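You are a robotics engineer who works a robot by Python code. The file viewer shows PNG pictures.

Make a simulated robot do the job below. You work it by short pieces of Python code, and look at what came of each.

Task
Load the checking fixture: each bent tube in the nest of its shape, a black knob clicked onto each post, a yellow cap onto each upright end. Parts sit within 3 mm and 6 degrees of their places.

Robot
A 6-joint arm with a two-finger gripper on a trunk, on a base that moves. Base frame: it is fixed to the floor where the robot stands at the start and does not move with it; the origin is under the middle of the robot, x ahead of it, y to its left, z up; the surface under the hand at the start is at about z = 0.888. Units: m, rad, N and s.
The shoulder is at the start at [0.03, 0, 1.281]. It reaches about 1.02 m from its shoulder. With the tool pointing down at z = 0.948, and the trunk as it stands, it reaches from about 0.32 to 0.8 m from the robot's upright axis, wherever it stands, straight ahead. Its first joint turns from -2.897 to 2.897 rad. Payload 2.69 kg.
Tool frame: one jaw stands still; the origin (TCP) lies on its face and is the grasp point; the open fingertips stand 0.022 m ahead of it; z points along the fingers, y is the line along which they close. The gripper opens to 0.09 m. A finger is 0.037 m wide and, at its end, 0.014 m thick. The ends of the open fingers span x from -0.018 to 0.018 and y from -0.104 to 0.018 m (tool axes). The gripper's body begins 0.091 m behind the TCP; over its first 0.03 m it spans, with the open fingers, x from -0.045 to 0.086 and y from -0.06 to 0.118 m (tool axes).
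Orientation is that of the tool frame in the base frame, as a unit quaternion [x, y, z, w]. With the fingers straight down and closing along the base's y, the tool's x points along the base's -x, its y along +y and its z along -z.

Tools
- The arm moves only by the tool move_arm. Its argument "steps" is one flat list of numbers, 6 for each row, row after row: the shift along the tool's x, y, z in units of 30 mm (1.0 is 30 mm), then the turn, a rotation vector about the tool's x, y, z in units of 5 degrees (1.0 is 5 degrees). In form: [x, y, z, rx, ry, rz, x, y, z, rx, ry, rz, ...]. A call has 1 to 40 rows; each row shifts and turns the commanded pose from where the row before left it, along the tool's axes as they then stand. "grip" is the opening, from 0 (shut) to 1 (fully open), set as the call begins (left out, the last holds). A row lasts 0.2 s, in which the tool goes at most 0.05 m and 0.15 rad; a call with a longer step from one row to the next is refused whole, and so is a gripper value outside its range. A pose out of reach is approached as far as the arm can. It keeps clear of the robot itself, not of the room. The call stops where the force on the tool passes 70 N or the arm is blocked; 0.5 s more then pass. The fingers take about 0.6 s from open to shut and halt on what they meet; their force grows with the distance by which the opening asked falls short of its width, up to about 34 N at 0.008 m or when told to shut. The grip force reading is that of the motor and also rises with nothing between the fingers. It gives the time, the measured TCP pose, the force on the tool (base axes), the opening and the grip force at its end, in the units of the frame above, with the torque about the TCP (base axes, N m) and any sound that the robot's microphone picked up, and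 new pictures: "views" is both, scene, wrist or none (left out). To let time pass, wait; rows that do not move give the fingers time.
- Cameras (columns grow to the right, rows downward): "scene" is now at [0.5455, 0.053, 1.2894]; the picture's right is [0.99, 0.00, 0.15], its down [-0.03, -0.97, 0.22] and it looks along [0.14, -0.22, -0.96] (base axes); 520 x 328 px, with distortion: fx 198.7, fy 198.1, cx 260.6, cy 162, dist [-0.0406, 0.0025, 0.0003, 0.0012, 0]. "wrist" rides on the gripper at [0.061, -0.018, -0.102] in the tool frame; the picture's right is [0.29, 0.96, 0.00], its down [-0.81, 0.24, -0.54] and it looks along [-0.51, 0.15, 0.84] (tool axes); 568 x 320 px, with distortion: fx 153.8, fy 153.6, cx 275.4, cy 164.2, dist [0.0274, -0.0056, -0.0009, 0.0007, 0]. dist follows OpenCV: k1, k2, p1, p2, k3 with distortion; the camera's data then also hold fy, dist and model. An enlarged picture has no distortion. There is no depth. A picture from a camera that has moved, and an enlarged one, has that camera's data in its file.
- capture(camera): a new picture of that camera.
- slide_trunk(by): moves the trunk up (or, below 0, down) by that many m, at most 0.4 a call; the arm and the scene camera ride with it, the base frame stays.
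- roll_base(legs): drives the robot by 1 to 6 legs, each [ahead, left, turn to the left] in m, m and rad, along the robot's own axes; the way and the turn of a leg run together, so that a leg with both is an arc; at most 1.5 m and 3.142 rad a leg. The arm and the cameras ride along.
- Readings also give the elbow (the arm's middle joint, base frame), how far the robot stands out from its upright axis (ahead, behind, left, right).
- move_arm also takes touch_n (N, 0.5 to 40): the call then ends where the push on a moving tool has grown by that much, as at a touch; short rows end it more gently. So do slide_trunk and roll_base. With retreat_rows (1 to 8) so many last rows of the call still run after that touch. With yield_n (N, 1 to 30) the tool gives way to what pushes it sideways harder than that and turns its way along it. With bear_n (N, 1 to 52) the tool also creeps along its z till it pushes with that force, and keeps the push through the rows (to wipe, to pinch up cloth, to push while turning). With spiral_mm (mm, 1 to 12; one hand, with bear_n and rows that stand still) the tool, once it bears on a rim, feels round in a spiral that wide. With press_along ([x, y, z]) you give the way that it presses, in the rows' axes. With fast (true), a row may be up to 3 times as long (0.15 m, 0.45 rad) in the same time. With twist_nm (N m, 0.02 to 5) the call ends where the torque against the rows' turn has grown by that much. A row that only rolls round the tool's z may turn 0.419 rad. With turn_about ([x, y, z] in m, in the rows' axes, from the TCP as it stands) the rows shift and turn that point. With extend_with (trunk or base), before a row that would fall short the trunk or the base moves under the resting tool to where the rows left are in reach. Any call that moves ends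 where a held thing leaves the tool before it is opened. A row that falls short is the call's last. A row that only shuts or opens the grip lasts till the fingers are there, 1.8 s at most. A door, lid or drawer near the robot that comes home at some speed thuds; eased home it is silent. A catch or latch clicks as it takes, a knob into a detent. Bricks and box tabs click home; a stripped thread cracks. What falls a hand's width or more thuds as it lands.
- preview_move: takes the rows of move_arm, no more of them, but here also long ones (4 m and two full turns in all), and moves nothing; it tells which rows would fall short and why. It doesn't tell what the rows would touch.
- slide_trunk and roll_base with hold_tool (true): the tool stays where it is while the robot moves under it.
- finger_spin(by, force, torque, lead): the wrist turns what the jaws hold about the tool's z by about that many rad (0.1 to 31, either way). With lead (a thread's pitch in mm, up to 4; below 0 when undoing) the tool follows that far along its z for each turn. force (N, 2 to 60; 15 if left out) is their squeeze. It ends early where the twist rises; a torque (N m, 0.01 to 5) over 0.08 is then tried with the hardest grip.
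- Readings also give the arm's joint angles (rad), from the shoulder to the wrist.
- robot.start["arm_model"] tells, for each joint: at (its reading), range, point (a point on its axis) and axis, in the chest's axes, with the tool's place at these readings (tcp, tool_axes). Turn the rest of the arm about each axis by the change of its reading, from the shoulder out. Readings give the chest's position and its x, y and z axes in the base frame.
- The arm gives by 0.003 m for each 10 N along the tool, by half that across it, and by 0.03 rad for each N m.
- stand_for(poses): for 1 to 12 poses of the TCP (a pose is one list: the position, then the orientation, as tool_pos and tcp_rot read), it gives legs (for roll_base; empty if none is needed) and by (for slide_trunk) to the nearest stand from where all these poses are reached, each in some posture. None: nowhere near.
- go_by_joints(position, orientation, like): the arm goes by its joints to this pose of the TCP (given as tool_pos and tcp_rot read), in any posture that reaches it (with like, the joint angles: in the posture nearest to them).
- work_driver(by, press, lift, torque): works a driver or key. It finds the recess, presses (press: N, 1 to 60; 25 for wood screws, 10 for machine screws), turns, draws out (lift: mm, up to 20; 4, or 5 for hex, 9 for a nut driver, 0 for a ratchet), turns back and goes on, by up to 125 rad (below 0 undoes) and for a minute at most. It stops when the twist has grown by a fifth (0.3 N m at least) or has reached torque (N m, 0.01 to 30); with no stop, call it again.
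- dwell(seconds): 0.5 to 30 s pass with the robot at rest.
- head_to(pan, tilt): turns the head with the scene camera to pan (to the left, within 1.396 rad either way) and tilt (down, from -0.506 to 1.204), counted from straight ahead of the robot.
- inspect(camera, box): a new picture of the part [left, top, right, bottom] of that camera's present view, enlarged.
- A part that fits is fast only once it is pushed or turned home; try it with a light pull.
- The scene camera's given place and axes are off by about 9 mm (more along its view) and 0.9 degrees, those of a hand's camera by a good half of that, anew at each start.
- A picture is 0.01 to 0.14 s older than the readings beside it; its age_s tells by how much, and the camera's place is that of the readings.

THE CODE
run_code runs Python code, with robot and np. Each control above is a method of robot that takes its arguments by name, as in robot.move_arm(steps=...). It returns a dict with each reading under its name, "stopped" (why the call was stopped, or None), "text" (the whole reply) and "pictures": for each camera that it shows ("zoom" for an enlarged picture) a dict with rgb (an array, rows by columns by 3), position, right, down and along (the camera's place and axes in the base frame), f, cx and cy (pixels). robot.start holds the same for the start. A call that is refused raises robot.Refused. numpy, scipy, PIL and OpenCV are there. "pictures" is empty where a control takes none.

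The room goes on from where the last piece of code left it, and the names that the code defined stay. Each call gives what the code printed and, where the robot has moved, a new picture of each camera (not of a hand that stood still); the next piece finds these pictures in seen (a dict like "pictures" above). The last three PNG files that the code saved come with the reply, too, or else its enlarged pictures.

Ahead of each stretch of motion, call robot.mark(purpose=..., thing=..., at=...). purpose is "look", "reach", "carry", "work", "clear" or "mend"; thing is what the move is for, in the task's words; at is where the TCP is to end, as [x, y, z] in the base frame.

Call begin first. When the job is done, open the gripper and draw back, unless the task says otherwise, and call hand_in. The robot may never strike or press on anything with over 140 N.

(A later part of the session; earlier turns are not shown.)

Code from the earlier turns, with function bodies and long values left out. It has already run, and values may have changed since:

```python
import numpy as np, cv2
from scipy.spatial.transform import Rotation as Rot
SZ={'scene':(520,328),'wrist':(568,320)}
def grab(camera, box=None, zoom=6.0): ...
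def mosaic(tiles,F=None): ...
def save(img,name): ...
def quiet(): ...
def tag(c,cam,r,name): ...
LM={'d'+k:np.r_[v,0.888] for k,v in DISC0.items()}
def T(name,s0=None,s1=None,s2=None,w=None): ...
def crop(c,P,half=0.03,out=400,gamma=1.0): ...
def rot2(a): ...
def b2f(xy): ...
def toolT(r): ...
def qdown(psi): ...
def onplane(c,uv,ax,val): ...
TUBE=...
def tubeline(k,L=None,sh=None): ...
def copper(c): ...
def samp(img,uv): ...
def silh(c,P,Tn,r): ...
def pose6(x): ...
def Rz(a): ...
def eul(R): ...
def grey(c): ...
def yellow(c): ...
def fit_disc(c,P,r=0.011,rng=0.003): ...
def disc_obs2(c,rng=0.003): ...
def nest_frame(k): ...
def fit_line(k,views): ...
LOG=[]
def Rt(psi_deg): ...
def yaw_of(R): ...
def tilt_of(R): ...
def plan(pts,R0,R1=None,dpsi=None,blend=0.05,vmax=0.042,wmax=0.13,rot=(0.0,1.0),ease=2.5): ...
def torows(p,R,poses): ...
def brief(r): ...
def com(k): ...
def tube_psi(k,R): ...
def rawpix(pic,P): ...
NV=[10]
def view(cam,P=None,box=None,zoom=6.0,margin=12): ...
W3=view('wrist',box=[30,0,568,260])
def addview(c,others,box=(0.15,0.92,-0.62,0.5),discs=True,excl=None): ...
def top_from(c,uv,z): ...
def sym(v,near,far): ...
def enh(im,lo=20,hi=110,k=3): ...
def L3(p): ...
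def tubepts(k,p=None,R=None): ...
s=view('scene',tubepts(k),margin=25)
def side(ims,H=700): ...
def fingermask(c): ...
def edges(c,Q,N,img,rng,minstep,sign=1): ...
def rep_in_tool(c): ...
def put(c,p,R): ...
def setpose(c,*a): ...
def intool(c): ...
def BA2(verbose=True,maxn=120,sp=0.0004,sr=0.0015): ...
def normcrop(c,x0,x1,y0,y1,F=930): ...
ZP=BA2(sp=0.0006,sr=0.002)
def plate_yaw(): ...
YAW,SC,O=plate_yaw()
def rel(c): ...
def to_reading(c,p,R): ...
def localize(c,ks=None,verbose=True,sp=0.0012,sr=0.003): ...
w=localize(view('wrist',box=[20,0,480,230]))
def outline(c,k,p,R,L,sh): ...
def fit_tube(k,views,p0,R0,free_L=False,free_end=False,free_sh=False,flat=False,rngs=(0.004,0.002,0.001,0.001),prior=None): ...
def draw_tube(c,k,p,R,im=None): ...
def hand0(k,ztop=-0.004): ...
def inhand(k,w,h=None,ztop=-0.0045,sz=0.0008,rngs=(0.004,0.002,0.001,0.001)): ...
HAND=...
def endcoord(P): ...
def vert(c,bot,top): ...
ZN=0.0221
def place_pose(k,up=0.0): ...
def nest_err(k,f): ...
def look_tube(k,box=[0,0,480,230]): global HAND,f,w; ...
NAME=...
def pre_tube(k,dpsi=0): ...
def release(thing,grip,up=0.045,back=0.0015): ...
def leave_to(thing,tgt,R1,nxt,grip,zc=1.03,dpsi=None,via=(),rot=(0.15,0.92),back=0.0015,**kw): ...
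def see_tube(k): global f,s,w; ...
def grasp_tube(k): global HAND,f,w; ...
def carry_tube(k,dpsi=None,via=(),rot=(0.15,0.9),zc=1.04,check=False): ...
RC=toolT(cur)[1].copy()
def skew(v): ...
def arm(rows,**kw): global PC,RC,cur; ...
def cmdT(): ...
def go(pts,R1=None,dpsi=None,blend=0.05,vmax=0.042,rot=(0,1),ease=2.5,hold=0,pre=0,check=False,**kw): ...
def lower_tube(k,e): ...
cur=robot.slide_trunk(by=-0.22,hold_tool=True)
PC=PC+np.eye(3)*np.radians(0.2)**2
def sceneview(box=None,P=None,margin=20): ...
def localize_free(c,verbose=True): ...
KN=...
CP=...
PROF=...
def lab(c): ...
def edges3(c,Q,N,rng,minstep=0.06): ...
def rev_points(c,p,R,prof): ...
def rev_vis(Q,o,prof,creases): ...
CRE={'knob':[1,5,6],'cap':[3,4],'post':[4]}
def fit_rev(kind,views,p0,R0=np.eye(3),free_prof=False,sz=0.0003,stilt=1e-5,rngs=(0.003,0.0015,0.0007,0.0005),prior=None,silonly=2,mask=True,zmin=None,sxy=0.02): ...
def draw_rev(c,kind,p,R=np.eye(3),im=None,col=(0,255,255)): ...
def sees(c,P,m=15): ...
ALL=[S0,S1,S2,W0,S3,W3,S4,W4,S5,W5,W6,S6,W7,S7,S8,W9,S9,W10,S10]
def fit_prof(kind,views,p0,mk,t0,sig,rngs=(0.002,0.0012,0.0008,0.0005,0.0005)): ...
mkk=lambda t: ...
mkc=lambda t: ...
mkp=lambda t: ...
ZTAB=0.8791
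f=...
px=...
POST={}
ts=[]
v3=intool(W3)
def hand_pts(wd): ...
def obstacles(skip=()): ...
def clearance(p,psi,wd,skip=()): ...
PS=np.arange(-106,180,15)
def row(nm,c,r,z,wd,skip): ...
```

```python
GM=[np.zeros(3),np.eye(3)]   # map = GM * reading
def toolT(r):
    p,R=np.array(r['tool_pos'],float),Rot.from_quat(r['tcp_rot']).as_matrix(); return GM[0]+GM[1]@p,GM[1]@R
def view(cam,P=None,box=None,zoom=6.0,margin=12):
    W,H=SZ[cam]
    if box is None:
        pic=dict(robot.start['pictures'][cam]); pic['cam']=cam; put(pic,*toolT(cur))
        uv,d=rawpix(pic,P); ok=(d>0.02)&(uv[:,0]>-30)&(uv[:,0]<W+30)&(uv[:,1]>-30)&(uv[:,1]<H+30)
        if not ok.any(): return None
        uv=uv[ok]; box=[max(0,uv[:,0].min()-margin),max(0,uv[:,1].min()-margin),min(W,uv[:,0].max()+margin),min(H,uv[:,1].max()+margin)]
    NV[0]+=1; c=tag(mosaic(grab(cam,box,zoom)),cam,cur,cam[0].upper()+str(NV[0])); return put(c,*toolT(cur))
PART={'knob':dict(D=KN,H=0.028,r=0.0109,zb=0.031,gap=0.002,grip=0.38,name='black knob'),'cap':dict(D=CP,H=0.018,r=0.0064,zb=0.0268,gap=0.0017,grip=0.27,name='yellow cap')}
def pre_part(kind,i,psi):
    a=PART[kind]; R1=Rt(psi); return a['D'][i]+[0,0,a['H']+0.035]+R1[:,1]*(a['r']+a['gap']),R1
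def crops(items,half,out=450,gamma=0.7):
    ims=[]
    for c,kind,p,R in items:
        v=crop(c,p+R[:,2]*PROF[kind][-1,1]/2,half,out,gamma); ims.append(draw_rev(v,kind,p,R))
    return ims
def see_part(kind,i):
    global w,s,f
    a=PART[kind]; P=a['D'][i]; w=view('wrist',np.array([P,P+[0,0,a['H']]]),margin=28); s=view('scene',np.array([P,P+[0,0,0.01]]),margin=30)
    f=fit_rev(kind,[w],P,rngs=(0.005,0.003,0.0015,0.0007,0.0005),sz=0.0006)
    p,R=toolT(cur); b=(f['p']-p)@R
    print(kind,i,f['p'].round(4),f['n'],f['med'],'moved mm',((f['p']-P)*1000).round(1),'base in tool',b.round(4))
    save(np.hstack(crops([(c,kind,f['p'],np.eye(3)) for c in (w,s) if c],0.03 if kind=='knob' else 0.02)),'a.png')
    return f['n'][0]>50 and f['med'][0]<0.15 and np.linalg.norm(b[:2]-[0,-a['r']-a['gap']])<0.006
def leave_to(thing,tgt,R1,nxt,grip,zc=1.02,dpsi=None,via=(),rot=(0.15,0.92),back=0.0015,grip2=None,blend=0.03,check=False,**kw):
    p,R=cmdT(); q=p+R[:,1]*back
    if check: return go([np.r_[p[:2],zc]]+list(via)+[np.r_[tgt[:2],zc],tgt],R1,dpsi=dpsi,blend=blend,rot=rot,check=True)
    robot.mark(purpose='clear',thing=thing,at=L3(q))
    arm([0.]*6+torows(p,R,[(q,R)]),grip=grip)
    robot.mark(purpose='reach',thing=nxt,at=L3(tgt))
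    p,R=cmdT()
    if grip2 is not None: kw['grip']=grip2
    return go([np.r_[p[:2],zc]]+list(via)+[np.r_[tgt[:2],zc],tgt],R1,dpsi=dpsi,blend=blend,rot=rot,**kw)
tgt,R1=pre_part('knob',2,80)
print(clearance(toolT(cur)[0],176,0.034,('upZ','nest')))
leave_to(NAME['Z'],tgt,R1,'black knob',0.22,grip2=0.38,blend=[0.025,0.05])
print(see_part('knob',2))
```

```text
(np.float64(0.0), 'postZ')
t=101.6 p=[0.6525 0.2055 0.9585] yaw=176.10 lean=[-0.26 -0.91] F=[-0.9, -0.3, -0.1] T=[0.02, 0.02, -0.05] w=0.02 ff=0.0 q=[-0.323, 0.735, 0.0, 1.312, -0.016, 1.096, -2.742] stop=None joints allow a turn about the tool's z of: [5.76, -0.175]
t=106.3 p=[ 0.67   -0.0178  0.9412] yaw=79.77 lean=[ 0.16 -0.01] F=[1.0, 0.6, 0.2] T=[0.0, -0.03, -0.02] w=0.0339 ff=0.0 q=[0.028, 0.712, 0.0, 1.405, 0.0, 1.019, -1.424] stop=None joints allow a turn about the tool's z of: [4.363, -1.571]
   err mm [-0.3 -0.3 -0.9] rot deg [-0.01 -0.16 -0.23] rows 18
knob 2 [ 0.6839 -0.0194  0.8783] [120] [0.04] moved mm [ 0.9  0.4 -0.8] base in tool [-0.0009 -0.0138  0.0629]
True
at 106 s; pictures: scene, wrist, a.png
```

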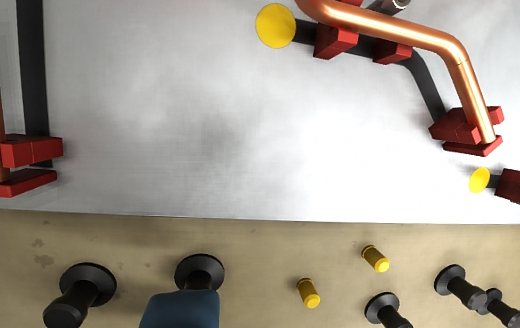

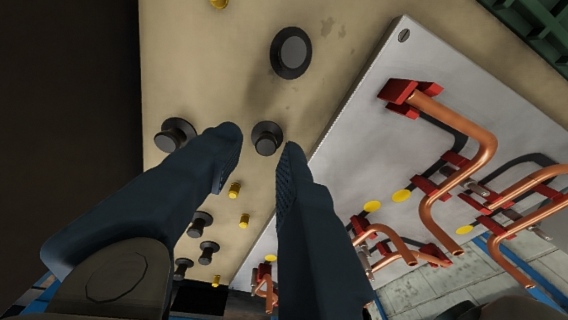

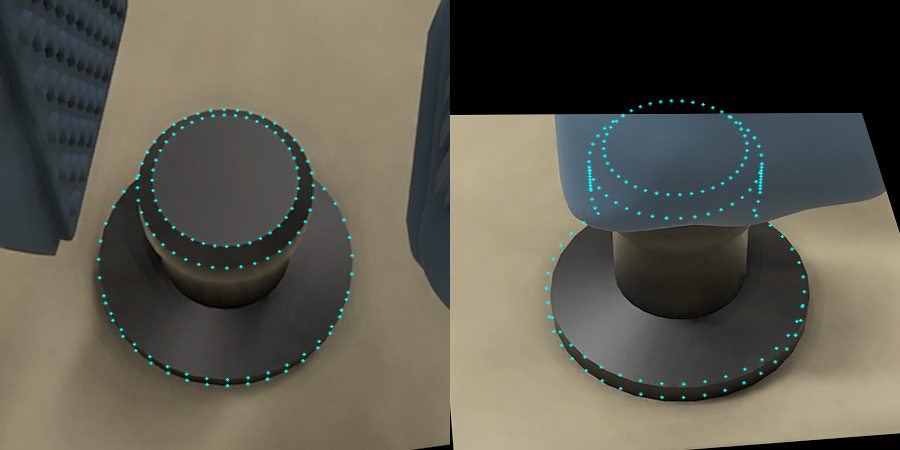

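```python
def held(kind,w,h,sz=0.0004,stilt=0.03):
    p,R=rel(w); f=fit_rev(kind,[w],p+R@h[0],R@h[1],rngs=(0.002,0.001,0.0007,0.0005),sz=sz,stilt=stilt,silonly=0)
    h=((f['p']-p)@R,R.T@f['R']); print('held',kind,'base in tool',h[0].round(4),'axis deg',np.degrees(h[1][:2,2]).round(2),f['n'],f['med'],'sd',(f['sd']*1000).round(2),'| at',f['p'].round(4),np.degrees(f['R'][:2,2]).round(2))
    return h,f
def grasp_part(kind,i):
    global HAND,w,f
    a=PART[kind]; P=f['p'].copy(); a['D'][i]=np.r_[P[:2],ZTAB]
    p,R=cmdT(); R1=Rt(yaw_of(R)); tgt=P+[0,0,a['zb']]+R1[:,1]*(a['r']+a['gap'])
    robot.mark(purpose='reach',thing=a['name'],at=L3(tgt))
    go([np.r_[tgt[:2],p[2]-0.008],tgt],R1,vmax=0.011,ease=1.5,blend=0.005)
    if cur['stopped'] or abs(cur['contact_force'][2])>3: return False
    w=view('wrist',np.array([P,P+[0,0,a['H']]]),margin=28); p,R=rel(w)
    f0=fit_rev(kind,[w],P,rngs=(0.003,0.0015,0.0007,0.0005),sz=0.0005); b=(f0['p']-p)@R; print('before closing: base in tool',b.round(4),f0['n'],f0['med'])
    arm([0.]*6,grip=0.0)
    w=view('wrist',np.array([P,P+[0,0,a['H']]]),margin=28); p,R=rel(w)
    HAND,f=held(kind,w,(np.array([b[0],-a['r']+0.0002,b[2]]),R.T))
    save(np.hstack(crops([(w,kind,f['p'],f['R'])],0.026 if kind=='knob' else 0.016,out=700)),'a.png')
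    return abs(cur['grip_width']-2*a['r']+0.0012)<0.002 and f['n'][0]>25 and f['med'][0]<0.15
print(grasp_part('knob',2))
```

```text
t=107.5 p=[ 0.6717 -0.0175  0.9108] yaw=79.77 lean=[ 0.16 -0.01] F=[-0.4, -0.4, -0.3] T=[-0.02, -0.02, -0.01] w=0.0339 ff=0.1 q=[0.028, 0.754, 0.0, 1.419, 0.0, 0.963, -1.422] stop=None joints allow a turn about the tool's z of: [4.363, -1.571]
   err mm [ 0.5 -0.4  1.5] rot deg [-0.01 -0.16 -0.21] rows 5
before closing: base in tool [-0.0004 -0.012   0.031 ] [106] [0.04]
t=108.3 p=[ 0.6718 -0.0182  0.9107] yaw=79.77 lean=[0. 0.] F=[-0.2, -0.5, -0.6] T=[-0.02, 0.0, 0.0] w=0.02 ff=34.1 q=[0.028, 0.754, 0.0, 1.417, 0.0, 0.967, -1.422] stop=None mean force: [0.13, 0.17, -0.02] joints allow a turn about the tool's z of: [4.363, -1.571]
held knob base in tool [-0.0003 -0.011   0.0314] axis deg [0.12 1.07] [82] [0.03] sd [0.06 0.06 0.13 1.97 2.48] | at [ 0.6827 -0.0198  0.8793] [-1.07  0.07]
True
at 108 s; pictures: scene, wrist, a.png
```

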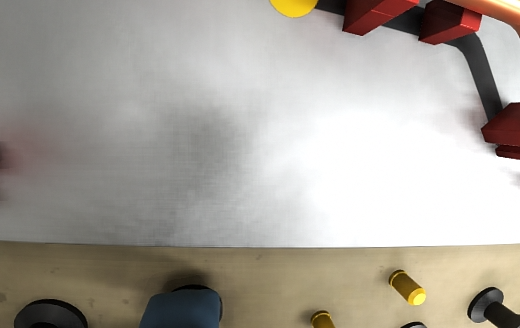

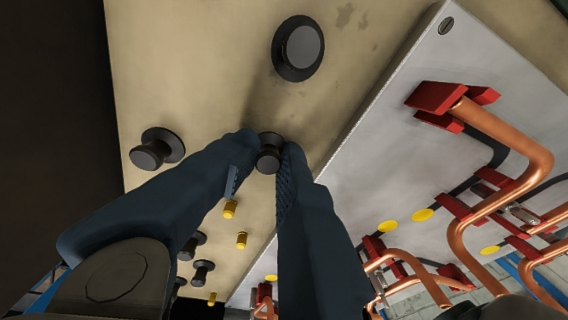

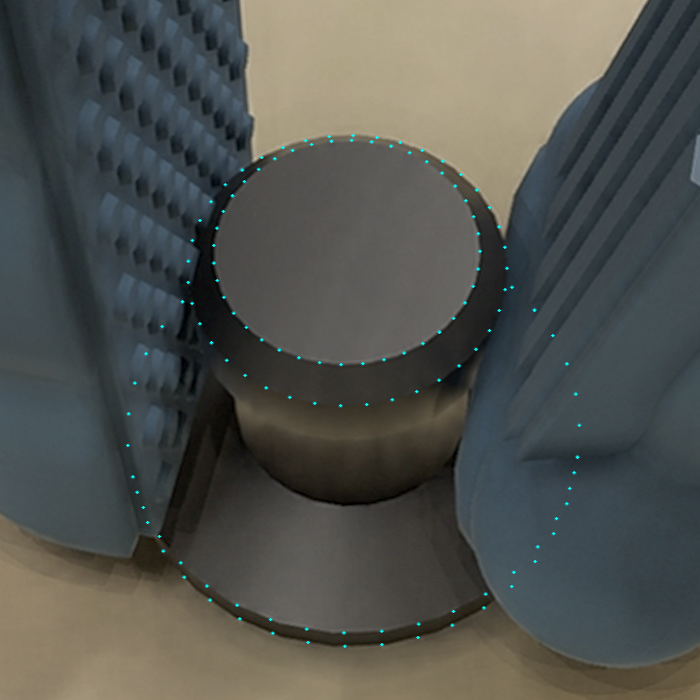

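```python
def part_pose(P,psi):
    """tool pose that holds the part upright with its base at P"""
    ax=HAND[1][:,2]; R=Rt(psi); a=R@ax; v=np.cross(a,[0,0,1.]); R=Rot.from_rotvec(v/max(np.linalg.norm(v),1e-9)*np.arcsin(np.linalg.norm(v))).as_matrix()@R
    return P-R@HAND[0],R
def look_part(kind,target,box=[60,0,520,250],show=True):
    global w,f,HAND
    w=localize(view('wrist',box=box)); HAND,f=held(kind,w,HAND)
    e=(f['p']-target)*1000; print('   off target mm',e.round(2))
    if show:
        v=crop(w,f['p']+[0,0,0.0],0.06,out=800,gamma=0.7); im=draw_rev(v,kind,f['p'],f['R'])
        if kind=='knob': draw_rev(v,'post',np.r_[target[:2],ZP],im=im,col=(255,0,255))
        save(im,'a.png')
    return e
def carry_part(kind,P,psi,zc=1.02,via=(),check=False,blend=0.03,dpsi=None):
    tgt,R1=part_pose(P,psi); p,R=cmdT()
    robot.mark(purpose='carry',thing=PART[kind]['name'],at=L3(tgt))
    go([np.r_[p[:2],zc]]+list(via)+[np.r_[tgt[:2],zc],tgt],R1,blend=blend,rot=(0.12,0.85),check=check,dpsi=dpsi)
TIP=0.041
k='V'; carry_part('knob',POST[k]+[0,0,TIP+0.005],80,blend=[0.05,0.025])
e=look_part('knob',POST[k]+[0,0,TIP])
```

```text
t=111.0 p=[0.5219 0.1102 0.9708] yaw=79.86 lean=[-0.91 -0.16] F=[0.3, -0.2, -0.7] T=[0.0, 0.02, -0.03] w=0.02 ff=34.2 q=[-0.22, 0.394, 0.0, 1.873, 0.002, 0.887, -1.175] stop=None joints allow a turn about the tool's z of: [4.189, -1.745]
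   err mm [-1.3 -0.3 -0.2] rot deg [-0.23 -0.17 -0.14] rows 11
localized [ 0.2  0.2  0.7  1.8 -0.2 -0.9] +- [0.1 0.1 0.1 0.7 0.9 0.3] n 152 54 med px 0.29
held knob base in tool [-0.0003 -0.0109  0.0314] axis deg [0.08 0.94] [71] [0.03] sd [0.08 0.07 0.14 1.95 2.99] | at [0.5324 0.1088 0.9399] [-0.04  0.15]
   off target mm [-1.07 -0.17  5.5 ]
at 111 s; pictures: scene, wrist, a.png
```

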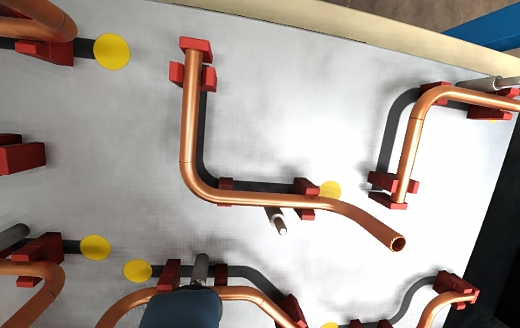

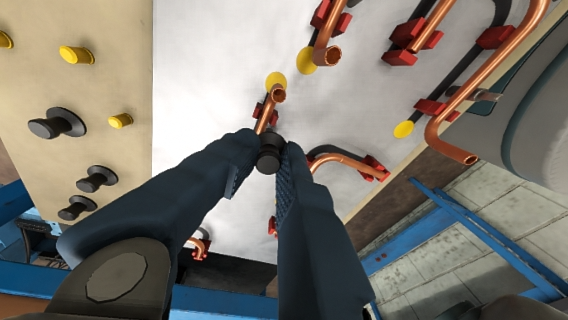

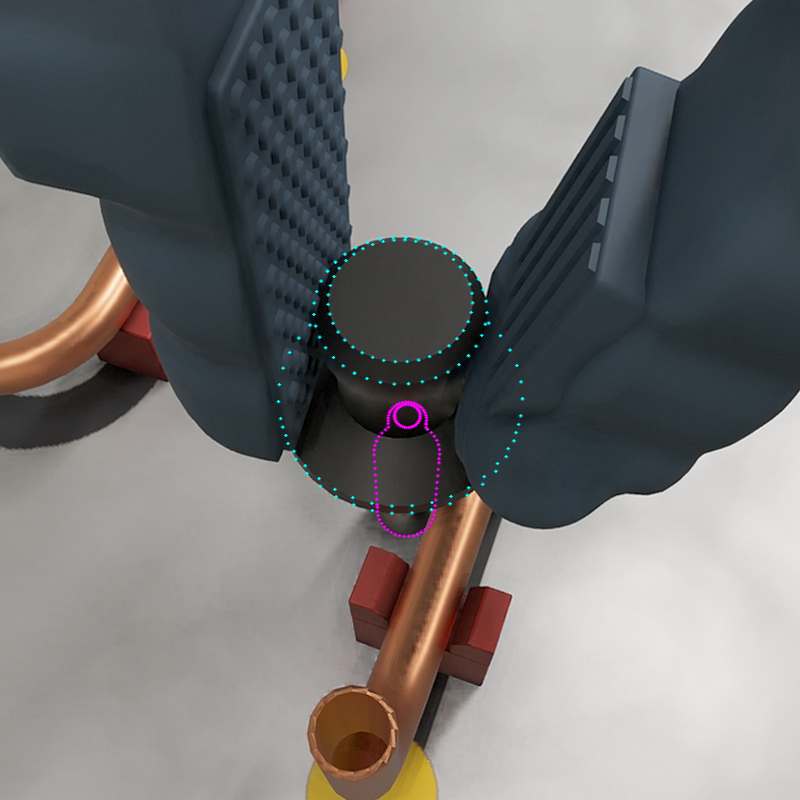

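```python
def shift_rows(ds):
    return [float(x) for d in ds for x in np.r_[RC.T@np.array(d)/0.03,0,0,0]]
def descend(e,depth,step=0.003,first=0.0025,**kw):
    h=e[2]/1000; f1=min(first,max(h-0.002,0)); rest=h-f1+depth; n=int(np.ceil(rest/step))
    return arm(shift_rows([[-e[0]/1000,-e[1]/1000,-f1]]+[[0,0,-rest/n]]*n),**kw)
robot.mark(purpose='work',thing='black knob',at=L3(part_pose(POST[k]+[0,0,0.028],80)[0]))
descend(e,0.015,touch_n=6)
e=look_part('knob',POST[k]+[0,0,TIP])
```

```text
t=113.2 p=[0.5232 0.1105 0.9535] yaw=79.86 lean=[-0.91 -0.16] F=[-0.9, -2.8, 1.2] T=[0.02, -0.01, 0.01] w=0.02 ff=33.7 q=[-0.22, 0.424, 0.0, 1.887, 0.002, 0.843, -1.173] stop=stopped in row 7: the force on the tool changed by as much as was asked; the commanded pose now lies on the row's line, as far along as the tool got joints allow a turn about the tool's z of: [4.189, -1.745] heard: snap stopped in row 7: the force on the tool changed by as much as was asked; the commanded pose now lies on the row's line, as far along as the tool got
localized [-0.1 -0.  -0.7  2.6 -0.7 -1.4] +- [0.1 0.1 0.1 0.9 0.8 0.3] n 144 46 med px 0.28
held knob base in tool [-0.0004 -0.0109  0.0314] axis deg [0.26 0.83] [72] [0.02] sd [0.08 0.06 0.14 1.9  3.01] | at [0.5333 0.1089 0.9213] [ 0.   -0.09]
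   off target mm [ -0.1   -0.02 -13.12]
at 113 s; pictures: scene, wrist, a.png
```

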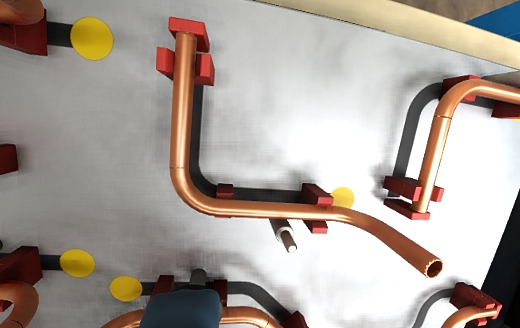

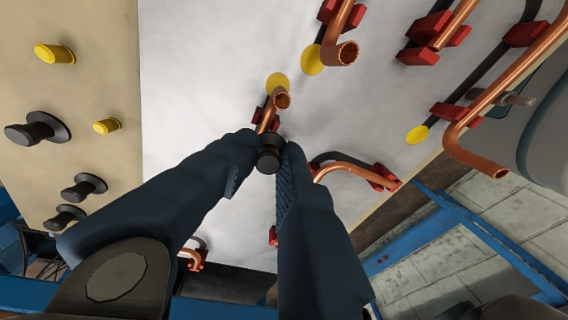

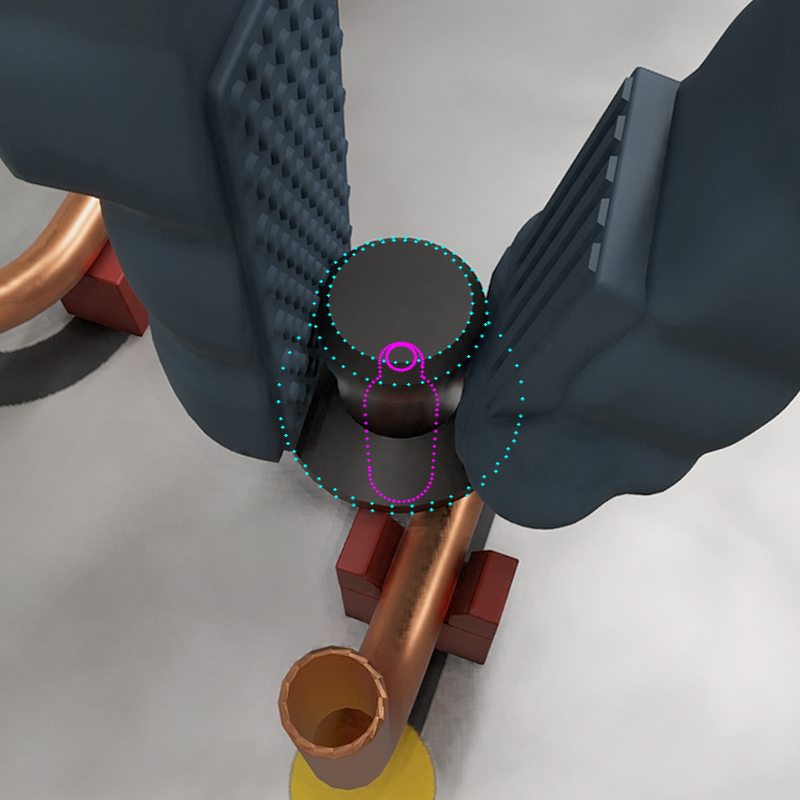

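```python
robot.mark(purpose='work',thing='black knob',at=L3(toolT(cur)[0]+[0,0,0.001]))
arm(shift_rows([[0,0,0.001]]*3),touch_n=4)
e=look_part('knob',POST[k]+[0,0,TIP],show=False); quiet()
```

```text
t=114.3 p=[0.5232 0.1105 0.9535] yaw=79.86 lean=[-0.91 -0.16] F=[-0.7, -2.7, 0.8] T=[-0.01, 0.0, -0.02] w=0.02 ff=33.3 q=[-0.22, 0.424, 0.0, 1.887, 0.002, 0.843, -1.173] stop=stopped in row 3: the force on the tool changed by as much as was asked; the commanded pose now lies on the row's line, as far along as the tool got joints allow a turn about the tool's z of: [4.189, -1.745] stopped in row 3: the force on the tool changed by as much as was asked; the commanded pose now lies on the row's line, as far along as the tool got
localized [-0.1 -0.  -0.7  2.3 -0.9 -1.3] +- [0.1 0.1 0.1 0.8 0.8 0.3] n 144 49 med px 0.29
held knob base in tool [-0.0004 -0.0109  0.0314] axis deg [0.31 0.88] [71] [0.02] sd [0.08 0.06 0.14 1.91 3.04] | at [0.5334 0.1089 0.9213] [-0.06 -0.12]
   off target mm [ -0.07  -0.02 -13.13]
at 114 s; pictures: scene, wrist
```

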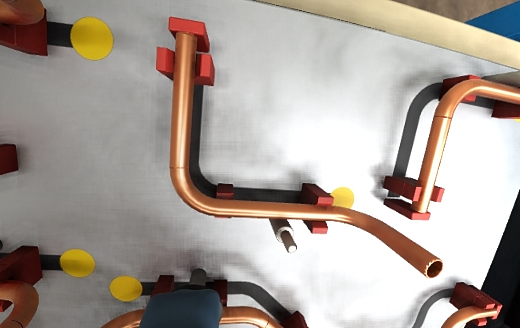

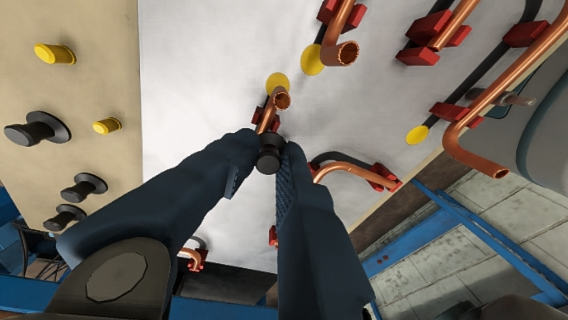

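```python
del KN[2]
print('psi      ',' '.join('%4d'%a for a in PS)); row('knob1',KN[1],0.012,ZTAB+0.031,0.034,('knob1',))
def fetch(kind,i,psi,prev,grip_open,**kw):
    tgt,R1=pre_part(kind,i,psi); a=PART[kind]
    kw.setdefault('blend',[0.025,0.05])
    leave_to(prev,tgt,R1,a['name'],grip_open,grip2=a['grip'],**kw)
    ok=cur['stopped'] is None and see_part(kind,i) and grasp_part(kind,i)
    if ok: del a['D'][i]
    return ok
ok=fetch('knob',1,100,'black knob',0.38); print(ok)
if ok: carry_part('knob',POST['U']+[0,0,TIP+0.005],70,blend=[0.05,0.025],check=True)
```

```text
psi       -106  -91  -76  -61  -46  -31  -16   -1   14   29   44   59   74   89  104  119  134  149  164  179
knob1       10    7    8   11   18   28   38   31   22   10    3    6    6    3   13   25   28   33   36   28
t=116.0 p=[0.5216 0.1108 0.9534] yaw=79.86 lean=[-0.91 -0.16] F=[0.1, 0.5, -0.1] T=[0.0, 0.01, -0.02] w=0.0339 ff=0.0 q=[-0.222, 0.421, 0.0, 1.89, 0.002, 0.843, -1.173] stop=None joints allow a turn about the tool's z of: [4.189, -1.745]
t=119.4 p=[ 0.6592 -0.0975  0.9439] yaw=100.23 lean=[-0.18  0.15] F=[-0.7, 0.0, 0.1] T=[0.01, -0.01, 0.04] w=0.0339 ff=0.1 q=[0.155, 0.707, 0.0, 1.414, 0.002, 1.023, -1.904] stop=None joints allow a turn about the tool's z of: [4.887, -1.047]
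   err mm [1.5 0.4 1.8] rot deg [0.15 0.18 0.23] rows 12
knob 1 [ 0.6721 -0.0949  0.8808] [119] [0.04] moved mm [1.6 0.7 1.7] base in tool [-0.     -0.0133  0.0631]
t=120.7 p=[ 0.6606 -0.0964  0.9092] yaw=100.23 lean=[-0.34  0.13] F=[-0.6, -0.5, 0.0] T=[0.0, 0.0, 0.0] w=0.0339 ff=0.0 q=[0.154, 0.747, 0.0, 1.436, 0.002, 0.962, -1.902] stop=None joints allow a turn about the tool's z of: [4.887, -1.047]
   err mm [ 1.2  0.8 -2.6] rot deg [0.13 0.34 0.17] rows 5
before closing: base in tool [ 0.0005 -0.0125  0.0298] [107] [0.03]
t=121.5 p=[ 0.6584 -0.0974  0.91  ] yaw=100.14 lean=[0.15 0.18] F=[0.2, 0.6, 0.0] T=[-0.01, -0.03, -0.02] w=0.0201 ff=33.7 q=[0.154, 0.742, 0.0, 1.443, 0.005, 0.951, -1.906] stop=None mean force: [-0.18, -0.02, 0.25] joints allow a turn about the tool's z of: [4.887, -1.047]
held knob base in tool [ 0.0011 -0.0109  0.0302] axis deg [-0.26  0.88] [83] [0.05] sd [0.07 0.06 0.14 2.18 2.44] | at [ 0.6694 -0.0964  0.8798] [-1.06 -0.08]
True
14 rows; preview: every row is in reach
at 122 s; pictures: scene, wrist, a.png
```

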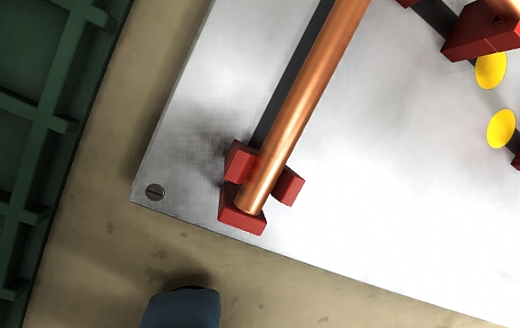

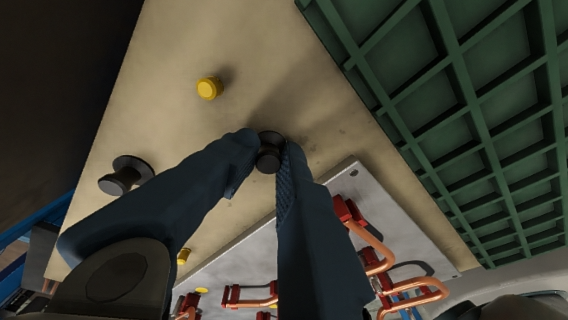

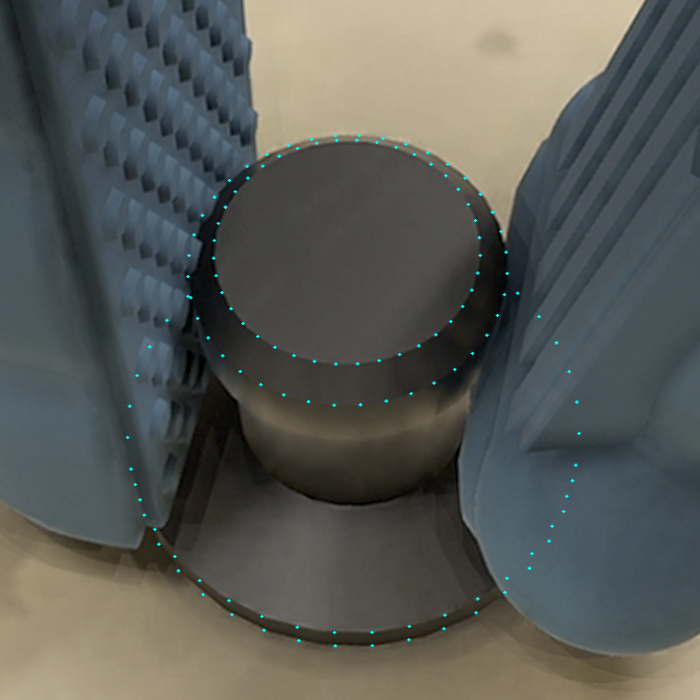

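```python
def heard(): return [l for l in cur['text'].split('\n') if l.startswith('heard')]
def seat_knob(k,psi,**kw):
    kw.setdefault('blend',[0.05,0.025]); T_=POST[k]+[0,0,TIP]
    carry_part('knob',T_+[0,0,0.005],psi,**kw)
    if cur['stopped']: return False
    e=look_part('knob',T_)
    if np.hypot(*e[:2])>4 or e[2]<1.5 or f['med'][0]>0.15: return False
    return press_knob(k,e)
def press_knob(k,e):
    T_=POST[k]+[0,0,TIP]
    robot.mark(purpose='work',thing='black knob',at=L3(toolT(cur)[0]-[0,0,e[2]/1000+0.013]))
    descend(e,0.017,touch_n=9); snap=bool(heard())
    e=look_part('knob',T_)
    if not snap or e[2]>-12.3: print('NOT SNAPPED'); return False
    arm(shift_rows([[0,0,0.0012]]*4),touch_n=4); st=cur['stopped']
    e2=look_part('knob',T_,show=False); print('pull: stopped',bool(st),'rose mm',round(e2[2]-e[2],2))
    return bool(st) and e2[2]<-12.3
ok=seat_knob('U',74); print(ok)
```

```text
t=124.8 p=[0.3388 0.0485 0.9702] yaw=73.83 lean=[-0.82  0.53] F=[-0.1, -0.6, 1.0] T=[0.0, 0.01, 0.02] w=0.0201 ff=33.9 q=[-0.147, 0.0, 0.0, 2.433, 0.017, 0.721, -1.155] stop=None joints allow a turn about the tool's z of: [4.189, -1.745]
   err mm [0.9 1.6 0.4] rot deg [ 0.03  0.05 -0.17] rows 14
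localized [-0.9  0.1 -0.2  0.8  0.6  0.9] +- [0.1 0.1 0.2 0.5 1.1 0.4] n 109 63 med px 0.3
held knob base in tool [ 0.0009 -0.0111  0.0305] axis deg [-0.18  1.32] [72] [0.03] sd [0.07 0.06 0.14 1.96 2.86] | at [0.3479 0.045  0.9393] [-0.36 -0.03]
   off target mm [0.18 1.83 4.9 ]
t=127.1 p=[0.3389 0.0468 0.9512] yaw=73.83 lean=[-0.76  0.43] F=[-0.2, -2.5, -0.2] T=[0.01, -0.09, -0.01] w=0.0201 ff=33.4 q=[-0.141, 0.04, 0.0, 2.456, 0.017, 0.656, -1.162] stop=stopped in row 8: the force on the tool changed by as much as was asked; the commanded pose now lies on the row's line, as far along as the tool got joints allow a turn about the tool's z of: [4.189, -1.745] heard: snap stopped in row 8: the force on the tool changed by as much as was asked; the commanded pose now lies on the row's line, as far along as the tool got
localized [-0.9  0.   0.7  2.   1.2  0.7] +- [0.1 0.1 0.2 1.  0.9 0.5] n 127 30 med px 0.46
held knob base in tool [ 0.0009 -0.011   0.0304] axis deg [-0.25  1.01] [73] [0.03] sd [0.08 0.06 0.13 1.99 3.23] | at [0.3478 0.0432 0.9213] [-0.08 -0.03]
   off target mm [  0.1   0.1 -13.1]
t=128.2 p=[0.3389 0.0467 0.9512] yaw=73.83 lean=[-0.76  0.43] F=[0.2, -2.7, -0.2] T=[-0.01, -0.09, -0.01] w=0.0201 ff=33.7 q=[-0.141, 0.04, 0.0, 2.456, 0.017, 0.656, -1.162] stop=stopped in row 3: the force on the tool changed by as much as was asked; the commanded pose now lies on the row's line, as far along as the tool got joints allow a turn about the tool's z of: [4.189, -1.745] stopped in row 3: the force on the tool changed by as much as was asked; the commanded pose now lies on the row's line, as far along as the tool got
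localized [-1.   0.1  0.7  2.3  1.3  0.9] +- [0.1 0.1 0.2 0.8 0.9 0.5] n 126 31 med px 0.43
held knob base in tool [ 0.0009 -0.011   0.0304] axis deg [-0.26  1.07] [74] [0.03] sd [0.08 0.07 0.14 2.   3.24] | at [0.3479 0.0432 0.9213] [-0.12 -0.02]
   off target mm [  0.11   0.1  -13.14]
pull: stopped True rose mm -0.04
True
at 128 s; pictures: scene, wrist, a.png
```

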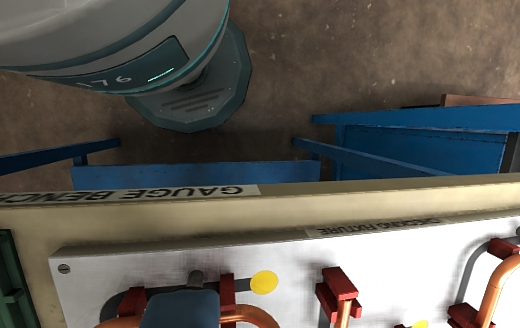

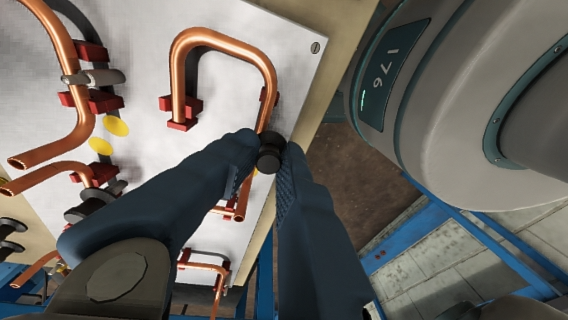

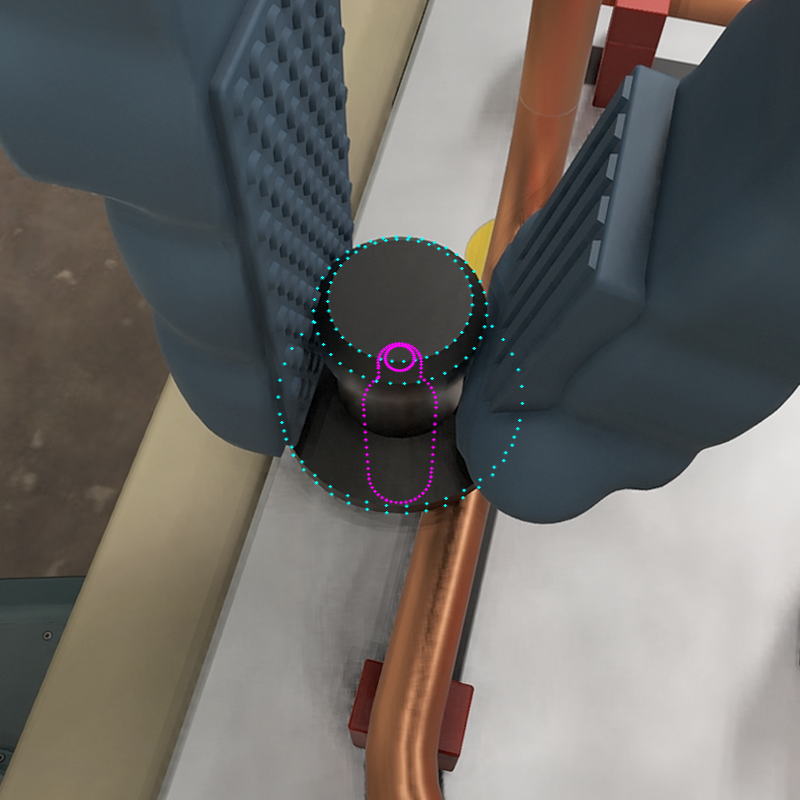

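```python
p,R=cmdT(); q=p+R[:,1]*0.0015
robot.mark(purpose='clear',thing='black knob',at=L3(q+[0,0,0.068]))
arm([0.]*6+torows(p,R,[(q,R),(q+[0,0,0.01],R),(q+[0,0,0.034],R),(q+[0,0,0.058],R),(q+[0,0,0.068],R)]),grip=0.38)
leg=rot2(YAW)@np.array([0.006,0.162]); print(leg, b2f(np.array(cur['robot x, y, heading'][:2])+leg))
robot.mark(purpose='reach',thing='black knob',at=L3(toolT(cur)[0]+np.r_[leg,0]))
cur=robot.roll_base(legs=[[float(leg[0]),float(leg[1]),0.0]]); brief(cur); print(cur['robot x, y, heading'],b2f(np.array(cur['robot x, y, heading'][:2])))
```

```text
t=130.0 p=[0.3352 0.0482 1.0209] yaw=73.83 lean=[-0.76  0.43] F=[0.3, -0.6, 0.0] T=[-0.04, -0.04, 0.03] w=0.0338 ff=0.0 q=[-0.147, -0.101, 0.0, 2.368, 0.014, 0.885, -1.152] stop=None joints allow a turn about the tool's z of: [4.014, -1.745]
[0.05089722 0.15391385] [-0.30399108  0.10944195]
t=131.8 p=[0.3856 0.2013 1.0197] yaw=73.99 lean=[-0.89  0.62] F=[-0.1, -0.5, -0.1] T=[-0.01, 0.01, -0.01] w=0.0338 ff=0.1 q=[-0.148, -0.101, 0.0, 2.37, 0.014, 0.885, -1.152] stop=None
[0.0487, 0.1539, -0.0] [-0.30429464  0.10798587]
at 132 s; pictures: scene, wrist
```

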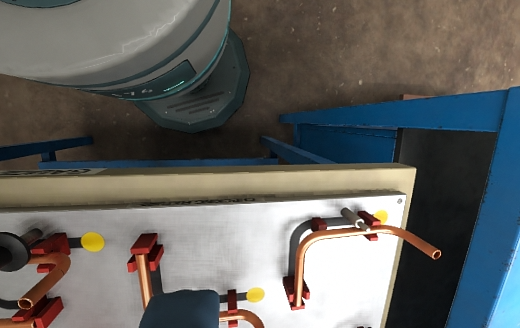

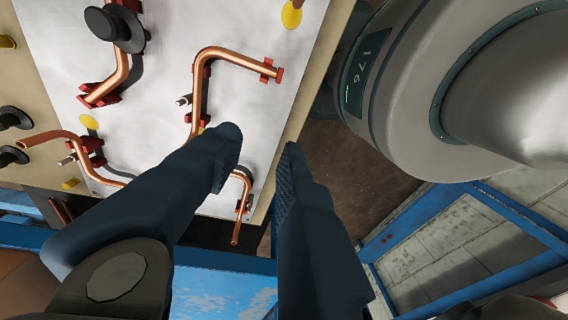

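```python
w=view('wrist',box=[0,0,420,280]); p0,R0=w['tp'].copy(),w['tR'].copy(); localize(w,sp=0.004,sr=0.008)
dp=w['tp']-p0; print(dp*1000)
PC=PC+np.eye(3)*np.radians(0.2)**2
im=w['rgb'].copy()
for k in TUBE:
    q,Q=nest_frame(k); draw_tube(w,k,q+[0,0,ZN],Q,im)
save(cv2.resize(im,None,fx=0.6,fy=0.6,interpolation=cv2.INTER_AREA),'b.png')
tgt,R1=pre_part('knob',3,74); go([np.r_[tgt[:2],1.01],tgt,tgt-[0,0,0.032]],R1,blend=0.05,check=True)
for kind,i in (('knob',6),('cap',1),('cap',6)):
    t_,R_=pre_part(kind,i,74); print(kind,i,np.linalg.norm(t_[:2]-cur['robot x, y, heading'][:2])); go([np.r_[t_[:2],1.02],t_,t_-[0,0,0.032]],R_,blend=0.05,check=True)
```

```text
localized [-0.2 -0.5  0.9 -0.8 -0.7  2.4] +- [0.1 0.1 0.1 0.9 0.6 0.1] n 112 89 med px 0.22
[-0.23742158 -0.52628616  0.85219609]
15 rows; preview: every row is in reach
knob 6 0.7714168159978468
15 rows; preview: every row is in reach
cap 1 0.7688033150371193
18 rows; preview: every row is in reach
cap 6 0.7263340014389394
15 rows; preview: every row is in reach
at 132 s; pictures: scene, wrist, b.png
```

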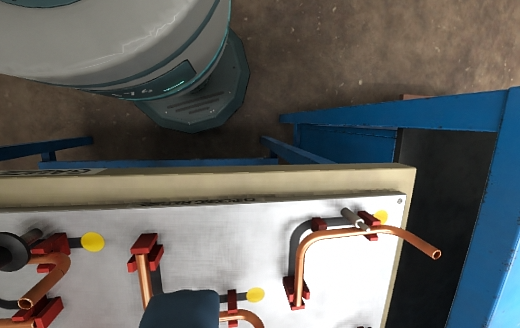

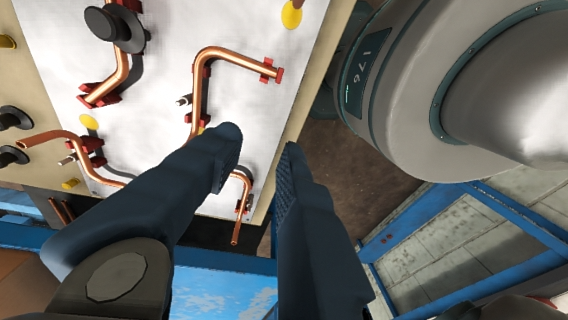

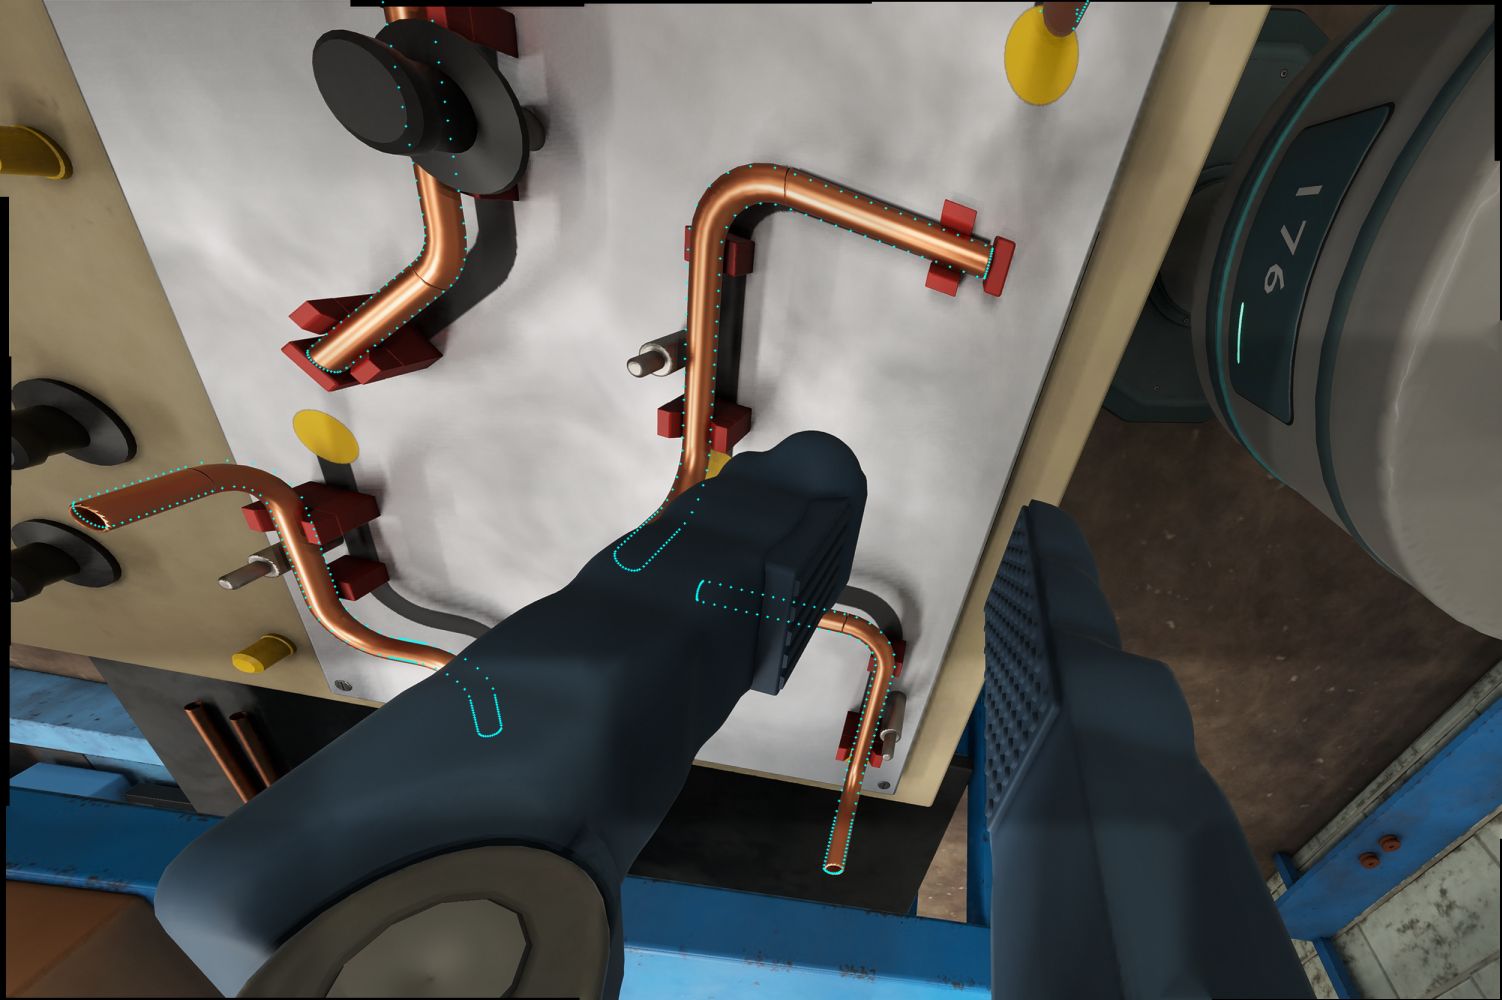

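```python
tgt,R1=pre_part('knob',3,74); robot.mark(purpose='reach',thing='black knob',at=L3(tgt-[0,0,0.032]))
go([np.r_[tgt[:2],1.015],tgt],R1,blend=0.05)
ok=see_part('knob',3) and grasp_part('knob',3); print(ok)
if ok:
    del KN[3]; ok=seat_knob('La',74); print(ok)
```

```text
t=135.2 p=[ 0.7668 -0.0075  0.9409] yaw=74.15 lean=[-0.07  0.09] F=[0.1, 0.1, 0.0] T=[-0.03, 0.01, -0.05] w=0.0338 ff=0.0 q=[0.232, 0.885, 0.0, 1.073, 0.002, 1.18, -1.524] stop=None joints allow a turn about the tool's z of: [4.538, -1.396]
   err mm [ 1.4  0.  -1.2] rot deg [0.09 0.07 0.15] rows 15
knob 3 [ 0.7783 -0.0101  0.8784] [127] [0.03] moved mm [ 0.4  1.  -0.7] base in tool [-0.0006 -0.0118  0.0625]
t=136.6 p=[ 0.767  -0.0058  0.9122] yaw=74.15 lean=[-0.07  0.09] F=[0.3, -0.3, -0.2] T=[-0.02, -0.02, 0.01] w=0.0338 ff=0.0 q=[0.229, 0.913, 0.0, 1.107, 0.002, 1.121, -1.52] stop=None joints allow a turn about the tool's z of: [4.538, -1.396]
   err mm [1.1 0.7 2.8] rot deg [0.09 0.07 0.08] rows 5
before closing: base in tool [ 0.0011 -0.0128  0.0319] [111] [0.03]
t=137.4 p=[ 0.7679 -0.0056  0.9105] yaw=74.15 lean=[-0.07  0.09] F=[-0.1, -0.3, -0.2] T=[-0.01, 0.0, -0.01] w=0.0206 ff=33.9 q=[0.23, 0.915, 0.0, 1.103, 0.002, 1.122, -1.522] stop=None mean force: [0.0, 0.13, -0.04] joints allow a turn about the tool's z of: [4.538, -1.396]
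held knob base in tool [ 0.0009 -0.0112  0.0307] axis deg [0.02 1.27] [76] [0.03] sd [0.08 0.06 0.14 2.01 2.98] | at [ 0.7784 -0.0095  0.8798] [-1.16  0.23]
True
t=140.6 p=[ 0.466  -0.0076  0.9707] yaw=74.31 lean=[-1.12  0.15] F=[0.4, 0.0, -0.4] T=[0.03, 0.01, -0.01] w=0.0206 ff=33.8 q=[0.394, 0.222, 0.0, 2.143, -0.005, 0.794, -1.682] stop=None joints allow a turn about the tool's z of: [4.712, -1.222]
   err mm [-2.1 -1.1  0.4] rot deg [-0.16 -0.1   0.31] rows 13
localized [-1.7 -0.7  0.1  1.1  0.  -2.7] +- [0.1 0.1 0.2 1.2 1.4 0.3] n 43 74 med px 0.17
held knob base in tool [ 0.0008 -0.0113  0.0308] axis deg [0.05 1.3 ] [74] [0.02] sd [0.08 0.07 0.14 1.96 3.09] | at [ 0.4743 -0.012   0.9398] [-0.14  0.09]
   off target mm [-3.65 -1.78  5.35]
False
at 141 s; pictures: scene, wrist, a.png
```

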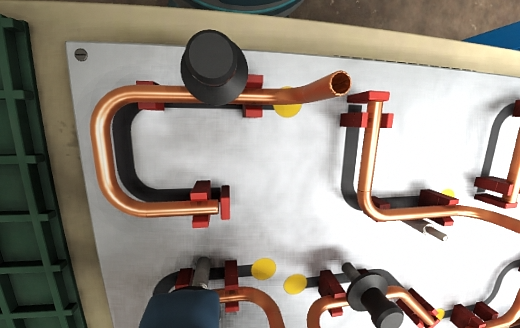

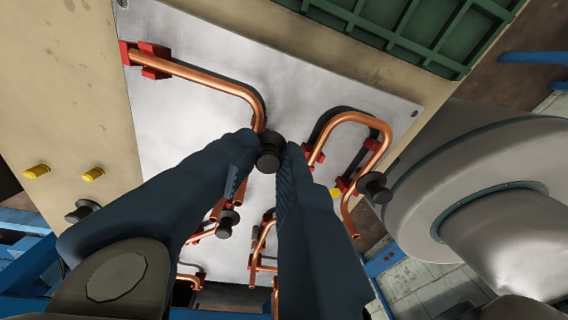

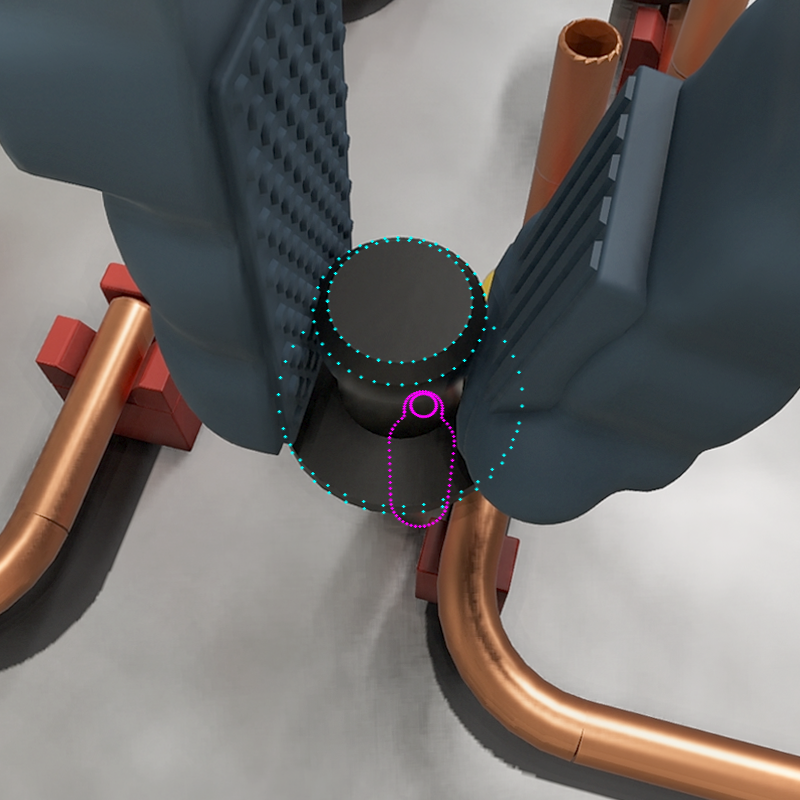

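```python
ok=press_knob('La',e:=(f['p']-POST['La']-[0,0,TIP])*1000); print(ok)
```

```text
t=142.9 p=[ 0.4697 -0.0072  0.9522] yaw=74.31 lean=[-1.19  0.25] F=[-3.1, 1.7, 2.1] T=[0.07, 0.04, -0.04] w=0.0206 ff=34.1 q=[0.389, 0.26, 0.0, 2.15, -0.003, 0.75, -1.677] stop=stopped in row 8: the force on the tool changed by as much as was asked; the commanded pose now lies on the row's line, as far along as the tool got joints allow a turn about the tool's z of: [4.538, -1.222] heard: snap stopped in row 8: the force on the tool changed by as much as was asked; the commanded pose now lies on the row's line, as far along as the tool got
localized [-1.6  0.6  0.1  0.8  0.4 -2.6] +- [0.1 0.1 0.2 1.1 1.2 0.3] n 58 70 med px 0.14
held knob base in tool [ 0.0008 -0.0112  0.0308] axis deg [0.14 1.26] [71] [0.03] sd [0.09 0.07 0.14 2.06 3.43] | at [ 0.478  -0.0102  0.9213] [-0.03 -0.08]
   off target mm [ 2.000e-02  1.000e-02 -1.315e+01]
t=144.1 p=[ 0.4696 -0.0072  0.9522] yaw=74.31 lean=[-1.03  0.22] F=[-0.7, 1.7, 1.0] T=[0.0, -0.04, 0.0] w=0.0206 ff=34.0 q=[0.389, 0.258, 0.0, 2.152, -0.003, 0.747, -1.677] stop=stopped in row 3: the force on the tool changed by as much as was asked; the commanded pose now lies on the row's line, as far along as the tool got joints allow a turn about the tool's z of: [4.538, -1.222] stopped in row 3: the force on the tool changed by as much as was asked; the commanded pose now lies on the row's line, as far along as the tool got
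localized [-1.6  0.6  0.1  0.8  1.5 -2.6] +- [0.1 0.1 0.2 1.1 1.2 0.3] n 59 69 med px 0.15
held knob base in tool [ 0.0008 -0.0112  0.0308] axis deg [0.13 1.06] [73] [0.03] sd [0.08 0.07 0.14 1.98 3.24] | at [ 0.4779 -0.0102  0.9213] [ 0.06 -0.11]
   off target mm [ -0.06   0.03 -13.15]
pull: stopped True rose mm 0.0
True
at 144 s; pictures: scene, wrist, a.png
```

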